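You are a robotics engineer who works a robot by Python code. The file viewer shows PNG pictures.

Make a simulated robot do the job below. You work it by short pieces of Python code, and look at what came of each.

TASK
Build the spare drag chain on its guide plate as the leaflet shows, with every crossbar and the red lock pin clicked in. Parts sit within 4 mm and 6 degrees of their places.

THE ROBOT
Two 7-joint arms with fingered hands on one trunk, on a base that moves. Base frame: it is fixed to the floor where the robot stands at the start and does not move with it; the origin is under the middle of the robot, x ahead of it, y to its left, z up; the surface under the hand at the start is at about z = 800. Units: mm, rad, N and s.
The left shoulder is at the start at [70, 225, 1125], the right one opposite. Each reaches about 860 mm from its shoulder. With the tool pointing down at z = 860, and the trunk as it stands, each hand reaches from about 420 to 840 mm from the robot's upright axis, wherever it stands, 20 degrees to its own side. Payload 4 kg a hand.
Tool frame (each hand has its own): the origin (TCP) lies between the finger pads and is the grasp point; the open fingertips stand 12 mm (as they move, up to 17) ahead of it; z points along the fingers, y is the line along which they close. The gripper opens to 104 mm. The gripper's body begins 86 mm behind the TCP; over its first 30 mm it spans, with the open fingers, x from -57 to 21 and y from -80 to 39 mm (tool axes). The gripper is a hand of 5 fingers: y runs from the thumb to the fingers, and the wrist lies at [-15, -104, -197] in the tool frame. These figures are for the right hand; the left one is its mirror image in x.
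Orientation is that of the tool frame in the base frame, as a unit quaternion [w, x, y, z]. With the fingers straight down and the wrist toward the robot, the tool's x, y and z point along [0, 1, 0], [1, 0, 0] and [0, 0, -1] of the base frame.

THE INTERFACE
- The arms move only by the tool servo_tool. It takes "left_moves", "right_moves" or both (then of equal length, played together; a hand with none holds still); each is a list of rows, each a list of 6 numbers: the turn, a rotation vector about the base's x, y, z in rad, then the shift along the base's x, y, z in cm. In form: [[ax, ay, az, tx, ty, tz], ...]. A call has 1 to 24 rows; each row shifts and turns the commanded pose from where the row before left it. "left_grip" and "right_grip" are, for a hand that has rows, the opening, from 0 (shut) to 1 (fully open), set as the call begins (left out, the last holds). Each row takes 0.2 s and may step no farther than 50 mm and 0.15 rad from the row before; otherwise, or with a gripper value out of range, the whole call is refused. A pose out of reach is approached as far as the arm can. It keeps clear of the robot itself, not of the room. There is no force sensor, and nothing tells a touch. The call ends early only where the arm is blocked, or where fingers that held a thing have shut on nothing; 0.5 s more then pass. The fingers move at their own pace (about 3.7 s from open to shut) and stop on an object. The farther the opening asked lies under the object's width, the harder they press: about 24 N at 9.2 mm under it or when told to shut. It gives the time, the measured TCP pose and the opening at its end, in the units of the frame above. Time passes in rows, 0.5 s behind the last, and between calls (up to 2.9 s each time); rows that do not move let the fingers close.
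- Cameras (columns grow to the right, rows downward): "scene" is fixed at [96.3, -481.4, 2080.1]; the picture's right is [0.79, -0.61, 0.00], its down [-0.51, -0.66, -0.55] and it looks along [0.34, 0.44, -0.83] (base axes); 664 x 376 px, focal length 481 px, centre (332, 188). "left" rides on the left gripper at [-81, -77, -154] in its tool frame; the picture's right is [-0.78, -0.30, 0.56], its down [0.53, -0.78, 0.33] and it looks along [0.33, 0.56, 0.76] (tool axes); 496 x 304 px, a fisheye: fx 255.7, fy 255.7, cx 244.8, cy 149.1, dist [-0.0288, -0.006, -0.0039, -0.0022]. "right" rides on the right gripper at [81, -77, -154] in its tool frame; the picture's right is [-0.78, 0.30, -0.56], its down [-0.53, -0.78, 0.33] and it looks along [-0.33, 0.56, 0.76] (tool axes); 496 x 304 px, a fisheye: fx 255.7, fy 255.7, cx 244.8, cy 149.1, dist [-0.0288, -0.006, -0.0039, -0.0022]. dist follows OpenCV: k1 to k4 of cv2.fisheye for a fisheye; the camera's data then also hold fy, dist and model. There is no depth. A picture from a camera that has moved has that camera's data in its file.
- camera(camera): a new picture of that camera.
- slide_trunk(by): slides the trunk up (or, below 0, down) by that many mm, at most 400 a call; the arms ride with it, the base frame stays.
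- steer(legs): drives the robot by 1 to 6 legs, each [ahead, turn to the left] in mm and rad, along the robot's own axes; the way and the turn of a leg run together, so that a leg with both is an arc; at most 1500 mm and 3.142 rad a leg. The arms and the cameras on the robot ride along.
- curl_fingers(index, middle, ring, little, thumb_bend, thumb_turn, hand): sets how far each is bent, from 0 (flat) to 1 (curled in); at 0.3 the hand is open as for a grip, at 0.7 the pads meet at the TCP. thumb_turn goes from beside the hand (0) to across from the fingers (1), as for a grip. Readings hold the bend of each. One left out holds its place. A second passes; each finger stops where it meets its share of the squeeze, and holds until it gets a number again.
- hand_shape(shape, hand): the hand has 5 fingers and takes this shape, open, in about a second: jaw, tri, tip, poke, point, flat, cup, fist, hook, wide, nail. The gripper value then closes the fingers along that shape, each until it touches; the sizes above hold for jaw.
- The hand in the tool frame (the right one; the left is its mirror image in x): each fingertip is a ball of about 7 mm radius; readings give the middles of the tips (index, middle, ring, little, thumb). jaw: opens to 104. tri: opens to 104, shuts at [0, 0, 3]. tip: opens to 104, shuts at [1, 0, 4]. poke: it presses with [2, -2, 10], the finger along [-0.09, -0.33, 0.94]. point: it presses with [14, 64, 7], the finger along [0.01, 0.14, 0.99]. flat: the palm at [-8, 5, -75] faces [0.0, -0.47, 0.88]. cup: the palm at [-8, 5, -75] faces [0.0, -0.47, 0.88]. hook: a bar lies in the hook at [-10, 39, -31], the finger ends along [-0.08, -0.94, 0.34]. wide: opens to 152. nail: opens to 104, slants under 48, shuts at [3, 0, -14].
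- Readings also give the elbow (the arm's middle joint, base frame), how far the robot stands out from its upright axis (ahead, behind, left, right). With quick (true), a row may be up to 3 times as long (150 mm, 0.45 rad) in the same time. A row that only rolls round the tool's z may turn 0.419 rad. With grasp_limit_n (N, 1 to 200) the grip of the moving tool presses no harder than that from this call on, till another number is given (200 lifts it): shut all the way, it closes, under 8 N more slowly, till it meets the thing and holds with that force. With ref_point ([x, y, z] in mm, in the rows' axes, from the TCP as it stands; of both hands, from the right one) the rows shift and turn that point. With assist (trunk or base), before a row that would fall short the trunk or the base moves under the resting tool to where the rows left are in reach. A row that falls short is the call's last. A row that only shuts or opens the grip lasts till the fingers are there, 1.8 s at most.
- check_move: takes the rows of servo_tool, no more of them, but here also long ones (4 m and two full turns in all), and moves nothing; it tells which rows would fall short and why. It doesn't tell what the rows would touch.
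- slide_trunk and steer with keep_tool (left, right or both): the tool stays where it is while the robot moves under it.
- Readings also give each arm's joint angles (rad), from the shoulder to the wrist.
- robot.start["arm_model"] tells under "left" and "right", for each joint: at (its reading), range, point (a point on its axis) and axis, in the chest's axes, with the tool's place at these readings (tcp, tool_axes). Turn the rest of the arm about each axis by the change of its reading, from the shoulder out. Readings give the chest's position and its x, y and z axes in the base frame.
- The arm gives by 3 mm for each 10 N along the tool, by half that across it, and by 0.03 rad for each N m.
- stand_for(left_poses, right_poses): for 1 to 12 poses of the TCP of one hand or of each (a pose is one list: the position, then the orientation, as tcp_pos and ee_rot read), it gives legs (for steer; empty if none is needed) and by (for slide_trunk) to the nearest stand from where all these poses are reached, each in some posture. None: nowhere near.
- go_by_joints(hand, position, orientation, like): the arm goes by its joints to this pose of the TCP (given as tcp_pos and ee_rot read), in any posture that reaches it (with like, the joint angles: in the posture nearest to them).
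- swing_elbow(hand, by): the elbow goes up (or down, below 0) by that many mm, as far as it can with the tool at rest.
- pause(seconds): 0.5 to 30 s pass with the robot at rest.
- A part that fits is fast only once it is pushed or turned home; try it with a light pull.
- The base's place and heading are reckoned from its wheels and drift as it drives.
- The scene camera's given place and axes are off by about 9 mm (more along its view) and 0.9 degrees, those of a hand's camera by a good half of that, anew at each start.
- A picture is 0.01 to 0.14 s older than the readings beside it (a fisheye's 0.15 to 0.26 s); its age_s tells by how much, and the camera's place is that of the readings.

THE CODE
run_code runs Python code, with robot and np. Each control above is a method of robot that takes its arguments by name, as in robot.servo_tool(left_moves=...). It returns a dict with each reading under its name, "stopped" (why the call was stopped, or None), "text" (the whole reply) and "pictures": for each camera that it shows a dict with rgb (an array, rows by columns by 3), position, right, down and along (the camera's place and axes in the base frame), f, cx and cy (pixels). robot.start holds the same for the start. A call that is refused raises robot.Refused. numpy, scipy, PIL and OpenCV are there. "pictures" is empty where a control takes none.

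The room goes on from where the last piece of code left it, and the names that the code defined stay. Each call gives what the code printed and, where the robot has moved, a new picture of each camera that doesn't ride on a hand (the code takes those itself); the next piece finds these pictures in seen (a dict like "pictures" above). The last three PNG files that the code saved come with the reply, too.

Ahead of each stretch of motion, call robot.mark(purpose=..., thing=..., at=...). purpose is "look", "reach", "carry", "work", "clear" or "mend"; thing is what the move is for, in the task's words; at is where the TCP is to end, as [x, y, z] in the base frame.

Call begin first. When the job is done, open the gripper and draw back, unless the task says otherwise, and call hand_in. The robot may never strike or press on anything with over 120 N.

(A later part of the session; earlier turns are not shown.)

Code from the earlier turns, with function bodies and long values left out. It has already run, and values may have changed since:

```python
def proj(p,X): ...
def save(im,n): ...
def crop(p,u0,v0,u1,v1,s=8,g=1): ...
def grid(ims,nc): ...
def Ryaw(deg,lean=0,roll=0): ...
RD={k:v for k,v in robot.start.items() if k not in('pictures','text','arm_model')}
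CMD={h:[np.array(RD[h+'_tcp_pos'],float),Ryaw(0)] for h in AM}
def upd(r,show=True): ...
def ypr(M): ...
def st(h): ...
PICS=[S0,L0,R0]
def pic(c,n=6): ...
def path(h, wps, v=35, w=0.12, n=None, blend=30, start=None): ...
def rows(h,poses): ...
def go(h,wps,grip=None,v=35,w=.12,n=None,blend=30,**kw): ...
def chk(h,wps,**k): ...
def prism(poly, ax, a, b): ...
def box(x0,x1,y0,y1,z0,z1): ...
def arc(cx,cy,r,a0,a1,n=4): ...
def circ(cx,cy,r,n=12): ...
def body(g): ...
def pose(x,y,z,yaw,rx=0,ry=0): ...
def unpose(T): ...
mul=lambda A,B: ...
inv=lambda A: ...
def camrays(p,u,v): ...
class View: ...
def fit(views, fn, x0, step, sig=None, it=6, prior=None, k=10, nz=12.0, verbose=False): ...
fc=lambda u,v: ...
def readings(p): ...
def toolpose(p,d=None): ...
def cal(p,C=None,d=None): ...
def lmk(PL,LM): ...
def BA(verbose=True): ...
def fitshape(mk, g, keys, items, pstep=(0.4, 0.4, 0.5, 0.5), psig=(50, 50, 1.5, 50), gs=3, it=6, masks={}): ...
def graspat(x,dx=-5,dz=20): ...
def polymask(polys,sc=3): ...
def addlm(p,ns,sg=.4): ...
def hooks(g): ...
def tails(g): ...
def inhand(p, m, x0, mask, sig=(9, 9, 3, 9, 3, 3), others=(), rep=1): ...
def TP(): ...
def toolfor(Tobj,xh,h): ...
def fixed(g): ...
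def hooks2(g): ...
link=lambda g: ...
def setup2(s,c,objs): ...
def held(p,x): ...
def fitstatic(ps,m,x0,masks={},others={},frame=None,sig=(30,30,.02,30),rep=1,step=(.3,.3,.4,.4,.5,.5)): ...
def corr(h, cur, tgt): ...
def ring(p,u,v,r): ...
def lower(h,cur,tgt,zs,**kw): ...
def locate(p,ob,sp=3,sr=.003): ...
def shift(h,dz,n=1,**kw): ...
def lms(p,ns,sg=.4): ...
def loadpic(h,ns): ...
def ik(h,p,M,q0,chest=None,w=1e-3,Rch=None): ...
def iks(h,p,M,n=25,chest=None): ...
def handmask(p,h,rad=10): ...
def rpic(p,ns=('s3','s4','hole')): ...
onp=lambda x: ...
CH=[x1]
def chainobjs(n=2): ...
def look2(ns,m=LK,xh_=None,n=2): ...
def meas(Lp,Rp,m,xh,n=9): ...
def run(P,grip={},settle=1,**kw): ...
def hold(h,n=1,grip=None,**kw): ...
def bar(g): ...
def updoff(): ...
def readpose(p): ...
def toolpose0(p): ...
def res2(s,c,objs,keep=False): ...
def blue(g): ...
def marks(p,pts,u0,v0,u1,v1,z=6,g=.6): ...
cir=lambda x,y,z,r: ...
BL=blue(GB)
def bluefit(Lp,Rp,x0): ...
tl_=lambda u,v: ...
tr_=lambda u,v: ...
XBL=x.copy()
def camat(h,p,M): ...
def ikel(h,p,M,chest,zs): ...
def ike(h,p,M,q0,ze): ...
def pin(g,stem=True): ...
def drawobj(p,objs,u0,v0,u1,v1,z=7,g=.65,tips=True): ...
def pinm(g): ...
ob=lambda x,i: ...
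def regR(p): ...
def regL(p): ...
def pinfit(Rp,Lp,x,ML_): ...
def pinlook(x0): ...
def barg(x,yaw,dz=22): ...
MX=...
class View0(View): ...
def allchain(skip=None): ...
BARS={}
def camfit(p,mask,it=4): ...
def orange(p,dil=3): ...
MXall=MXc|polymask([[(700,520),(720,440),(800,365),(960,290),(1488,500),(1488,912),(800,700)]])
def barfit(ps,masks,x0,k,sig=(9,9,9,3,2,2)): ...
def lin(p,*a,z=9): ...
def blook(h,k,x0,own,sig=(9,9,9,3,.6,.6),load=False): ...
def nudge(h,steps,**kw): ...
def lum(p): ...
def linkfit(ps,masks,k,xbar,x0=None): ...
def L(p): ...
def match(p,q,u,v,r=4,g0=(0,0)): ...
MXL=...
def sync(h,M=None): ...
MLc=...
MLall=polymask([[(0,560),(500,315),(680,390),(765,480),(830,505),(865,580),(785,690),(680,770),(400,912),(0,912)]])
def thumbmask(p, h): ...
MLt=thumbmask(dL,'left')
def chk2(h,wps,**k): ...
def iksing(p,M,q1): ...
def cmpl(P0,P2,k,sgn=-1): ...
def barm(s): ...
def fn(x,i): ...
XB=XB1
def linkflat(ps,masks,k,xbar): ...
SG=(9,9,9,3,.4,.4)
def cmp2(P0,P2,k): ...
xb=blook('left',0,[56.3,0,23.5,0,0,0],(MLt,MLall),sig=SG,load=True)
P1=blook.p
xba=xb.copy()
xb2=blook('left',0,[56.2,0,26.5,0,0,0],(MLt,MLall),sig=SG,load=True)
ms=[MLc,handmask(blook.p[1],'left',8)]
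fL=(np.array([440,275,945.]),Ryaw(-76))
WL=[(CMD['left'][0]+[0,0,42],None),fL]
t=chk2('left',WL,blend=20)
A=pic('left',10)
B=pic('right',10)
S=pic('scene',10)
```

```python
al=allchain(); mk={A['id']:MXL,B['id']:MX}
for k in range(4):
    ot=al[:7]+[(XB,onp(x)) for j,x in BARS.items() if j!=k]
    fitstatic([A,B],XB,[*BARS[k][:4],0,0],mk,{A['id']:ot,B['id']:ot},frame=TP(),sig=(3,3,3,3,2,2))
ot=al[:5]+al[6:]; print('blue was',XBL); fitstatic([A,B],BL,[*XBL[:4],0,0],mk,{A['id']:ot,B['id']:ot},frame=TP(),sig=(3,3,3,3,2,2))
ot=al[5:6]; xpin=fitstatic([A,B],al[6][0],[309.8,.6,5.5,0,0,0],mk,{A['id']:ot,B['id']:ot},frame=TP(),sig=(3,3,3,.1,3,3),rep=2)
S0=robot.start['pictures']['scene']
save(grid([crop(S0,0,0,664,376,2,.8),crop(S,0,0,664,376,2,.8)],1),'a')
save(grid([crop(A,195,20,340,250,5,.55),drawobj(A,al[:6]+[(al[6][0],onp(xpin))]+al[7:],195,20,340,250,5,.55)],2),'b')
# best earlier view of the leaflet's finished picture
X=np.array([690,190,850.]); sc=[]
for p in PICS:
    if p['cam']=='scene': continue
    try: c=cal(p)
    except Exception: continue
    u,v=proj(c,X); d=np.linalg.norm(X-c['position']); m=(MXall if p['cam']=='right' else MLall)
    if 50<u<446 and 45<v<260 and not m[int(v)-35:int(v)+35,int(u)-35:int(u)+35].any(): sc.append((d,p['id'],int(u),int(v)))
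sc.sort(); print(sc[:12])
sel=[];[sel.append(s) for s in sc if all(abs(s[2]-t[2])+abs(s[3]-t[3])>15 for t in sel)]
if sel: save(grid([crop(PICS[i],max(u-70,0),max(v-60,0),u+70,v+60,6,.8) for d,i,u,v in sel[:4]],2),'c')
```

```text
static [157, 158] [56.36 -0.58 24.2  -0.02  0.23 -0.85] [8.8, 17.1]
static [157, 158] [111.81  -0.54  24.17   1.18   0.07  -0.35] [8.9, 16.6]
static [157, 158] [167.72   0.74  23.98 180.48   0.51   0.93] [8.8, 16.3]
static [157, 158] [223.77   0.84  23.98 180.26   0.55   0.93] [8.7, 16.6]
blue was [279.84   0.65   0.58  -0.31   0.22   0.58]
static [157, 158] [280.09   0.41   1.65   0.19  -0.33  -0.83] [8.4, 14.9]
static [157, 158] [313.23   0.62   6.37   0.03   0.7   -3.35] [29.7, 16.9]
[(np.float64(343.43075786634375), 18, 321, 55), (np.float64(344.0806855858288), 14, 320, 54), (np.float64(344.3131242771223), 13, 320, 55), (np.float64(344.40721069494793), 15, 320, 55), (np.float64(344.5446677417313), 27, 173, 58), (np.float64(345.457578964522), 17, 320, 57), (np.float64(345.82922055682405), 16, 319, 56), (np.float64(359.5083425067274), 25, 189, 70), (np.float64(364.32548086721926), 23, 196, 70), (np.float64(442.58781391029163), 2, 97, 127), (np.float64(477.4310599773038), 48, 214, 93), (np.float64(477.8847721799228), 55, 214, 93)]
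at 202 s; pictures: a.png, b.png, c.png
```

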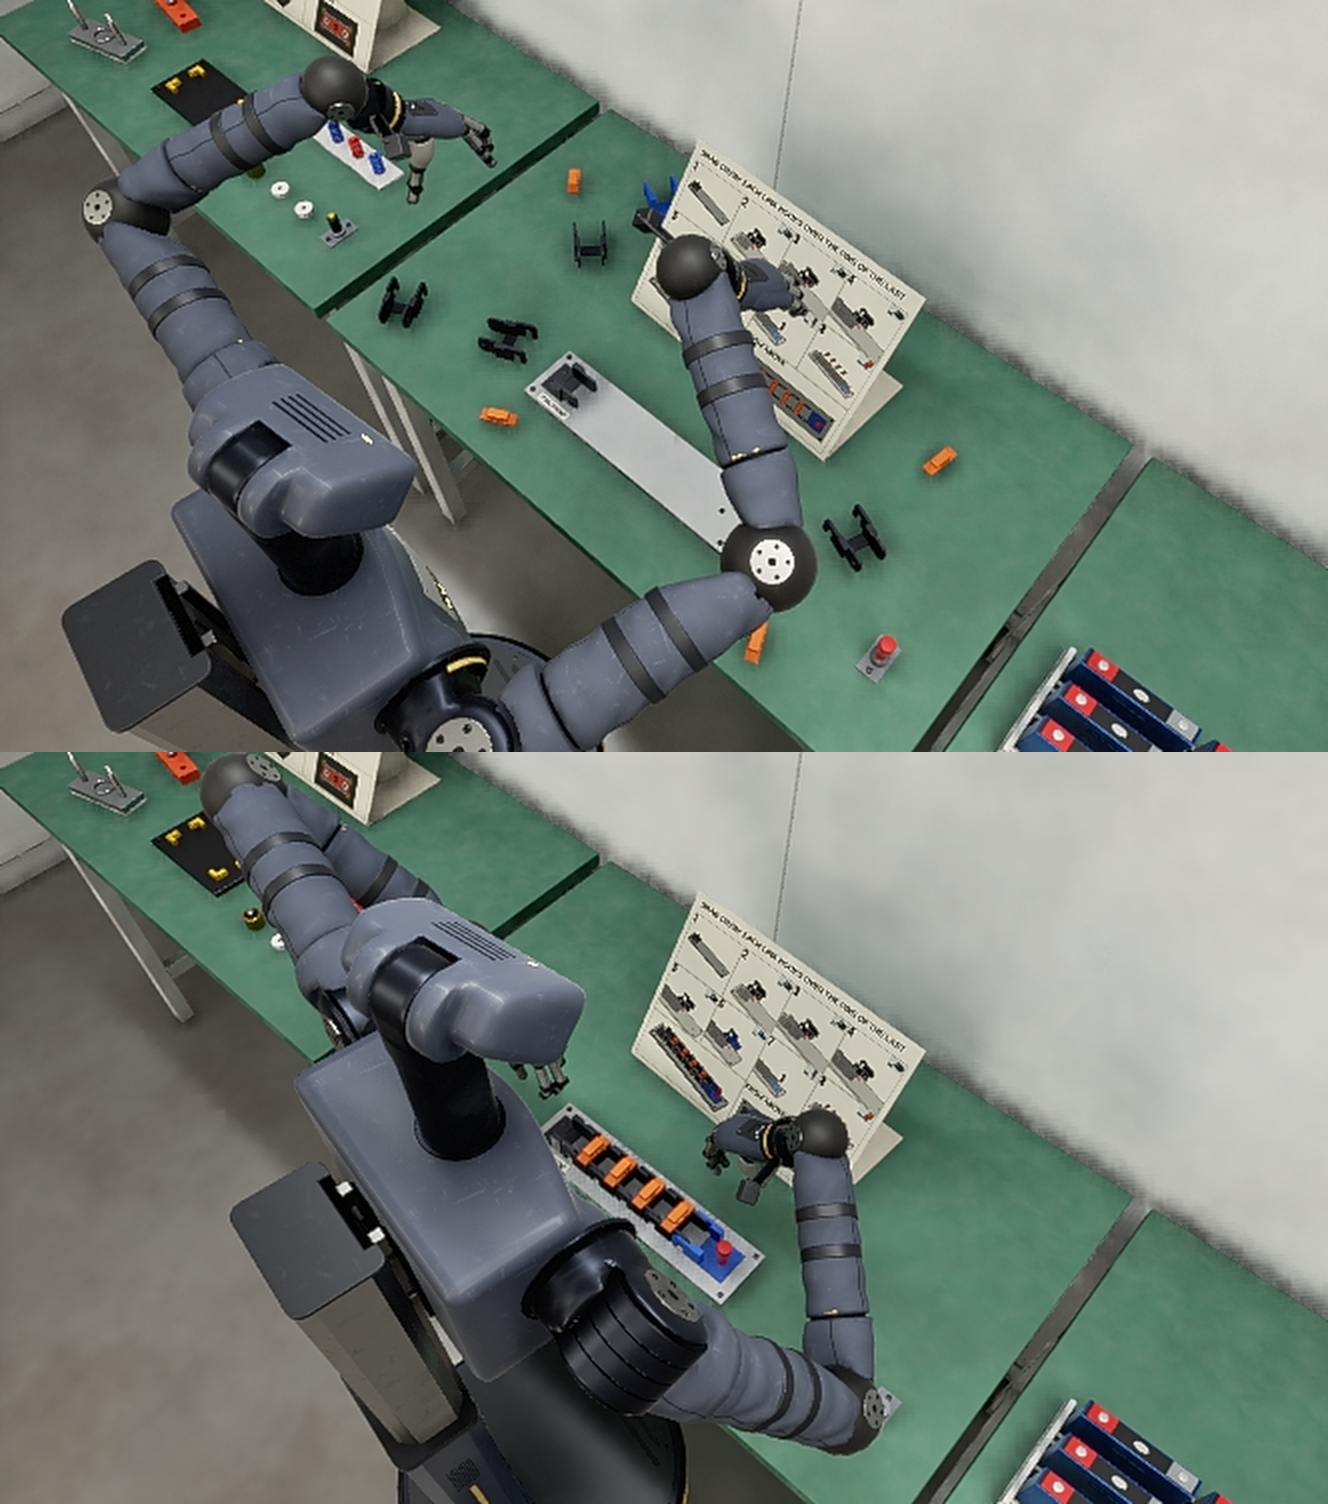

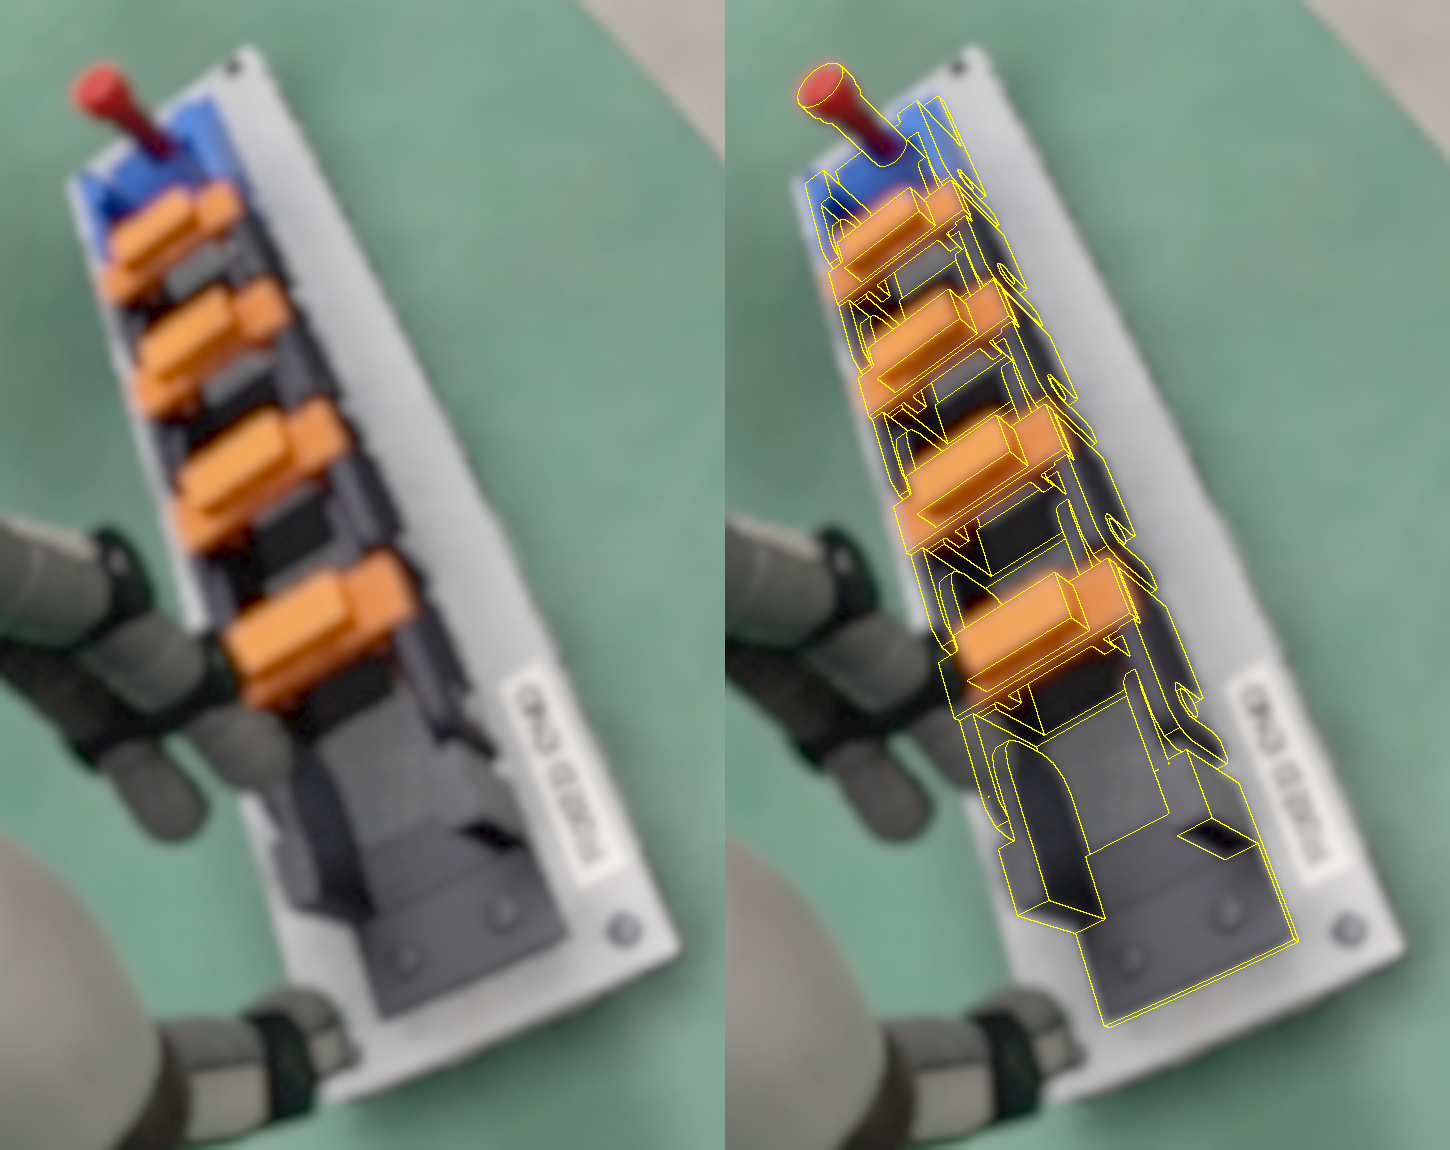

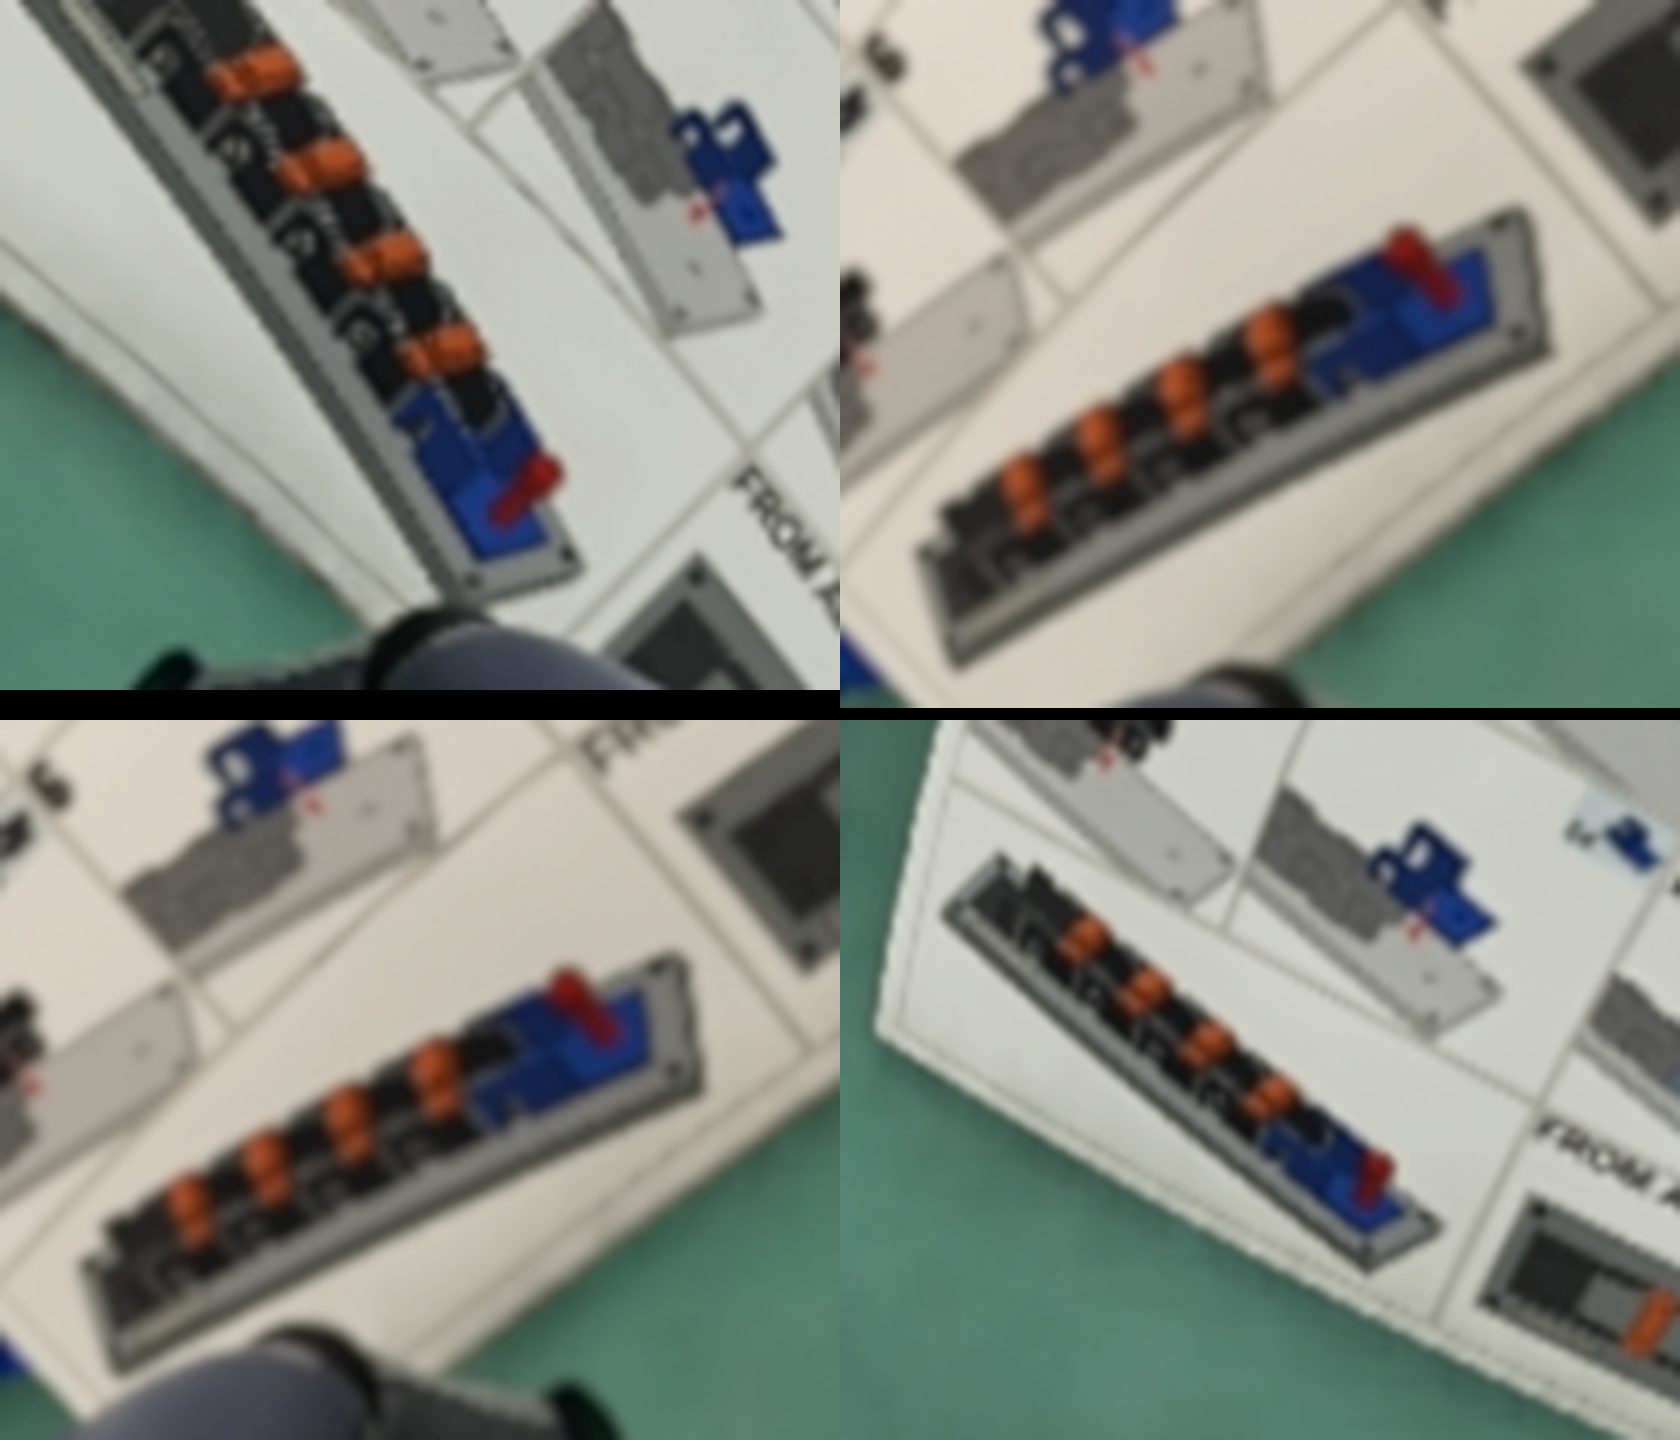

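```python
eR=[([560,-150,985],Ryaw(92))]; eL=[([480,345,985],Ryaw(-72))]
t1,t2=chk2('right',eR),chk2('left',eL); print(t1,t2)
if t1.startswith('every') and t2.startswith('every'):
    robot.mark(purpose='clear',thing='drag chain',at=[560,-150,985])
    run({'right':path('right',eR,n=7),'left':path('left',eL,n=7)},{'right':0.7,'left':0.7},settle=1)
A=pic('left');B=pic('right');S2=pic('scene',10)
save(grid([crop(p,0,0,496,304,2,.6) for p in (A,B)],2),'a'); save(grid([crop(p,255,160,395,290,7,.6) for p in(S,S2)],2),'b')
```

```text
every row is in reach every row is in reach
>> ["left joints allow a turn about the tool's z of: [3.316, -0.873]", "right joints allow a turn about the tool's z of: [1.047, -2.967]"]
right t 203.6 pos [ 558.9 -148.9  986.7] ypr [92.41  0.12 -0.23] cmd [ 560. -150.  985.] [92. -0.  0.] open 75.4 
  q [ 0.48  0.87 -0.56  2.17  1.48 -1.43 -0.69] elbow [376.9, -468.4, 1088.0] chest [185.0, 0.9, 1274.9] 
  tips [[7.9, 42.7, 3.9], [-9.1, 44.7, 3.9], [-24.8, -7.4, -55.0], [-36.0, -7.8, -62.0], [-0.1, -44.8, 2.4]]
left t 203.6 pos [477.9 345.1 986.8] ypr [-72.28   0.11   0.02] cmd [480. 345. 985.] [-72.   0.   0.] open 72.4 
  q [ 0.25  1.94 -0.87  2.23 -0.75  0.59  1.67] elbow [239.5, 537.4, 1381.9] chest [185.0, 0.9, 1274.9] 
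  tips [[-8.5, 42.5, 3.2], [9.3, 43.0, 3.9], [24.8, -7.2, -55.1], [36.4, -7.9, -62.3], [-1.6, -44.6, 2.8]]
at 204 s; pictures: scene, a.png, b.png
```

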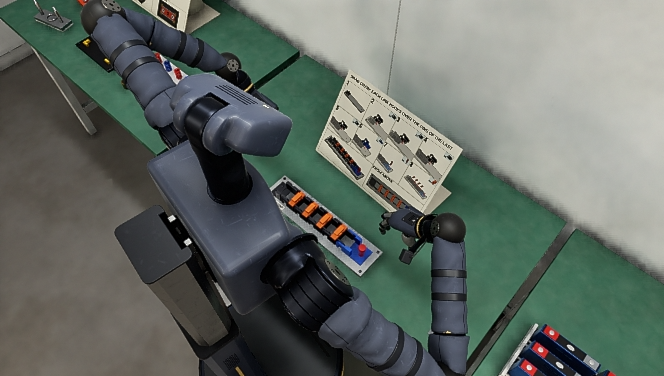

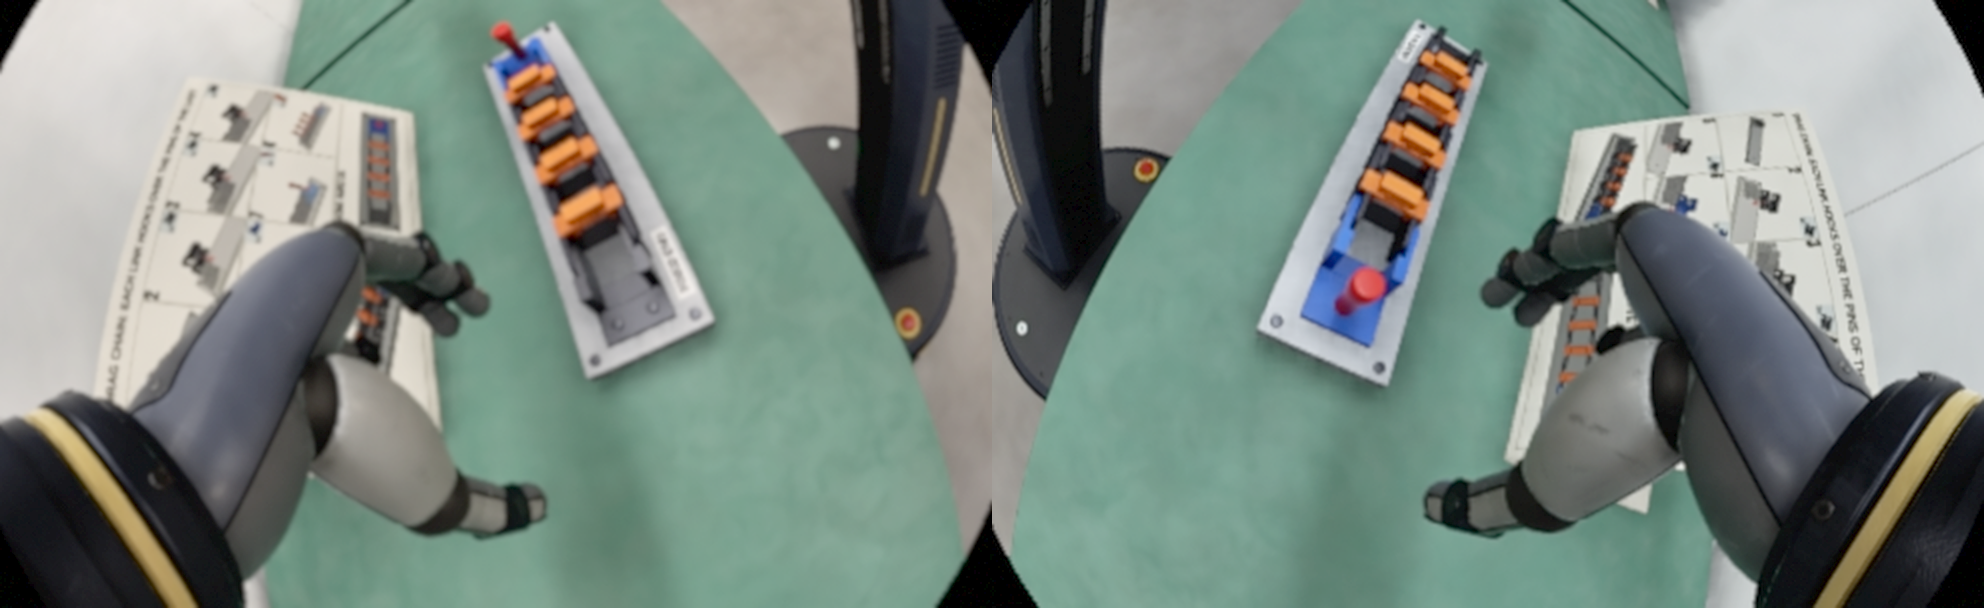

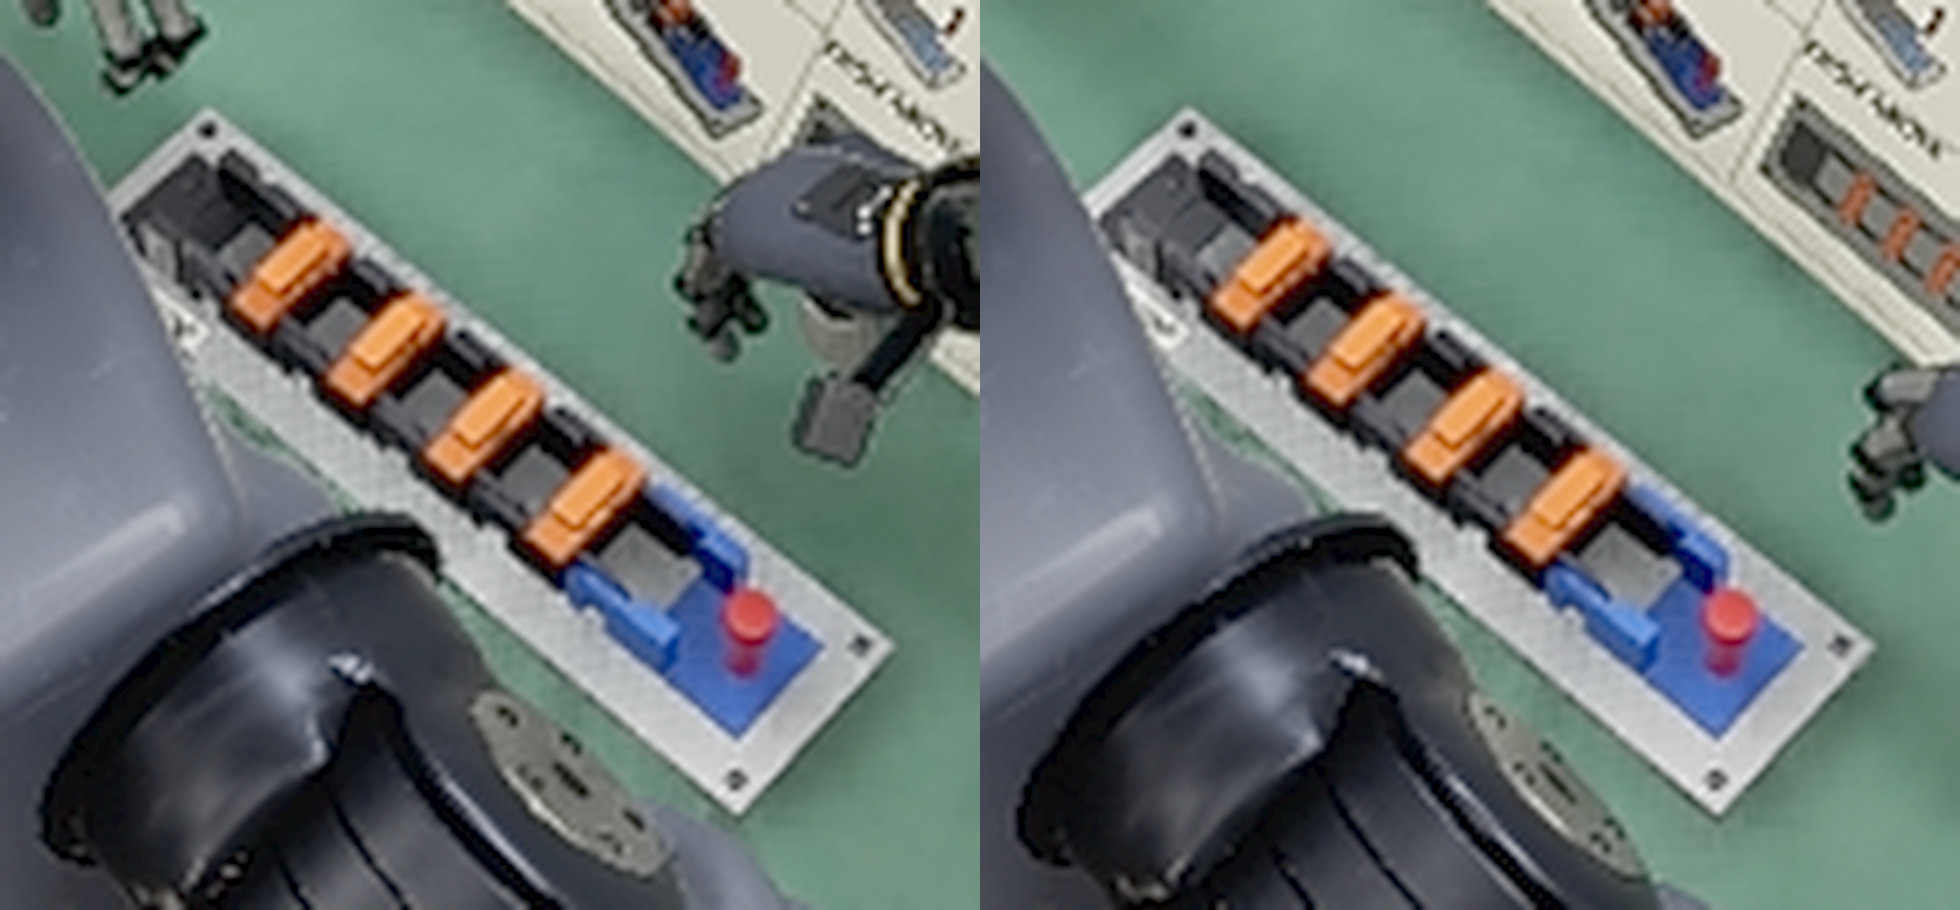

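Request:
hand_in()

```text
Handed in.
```

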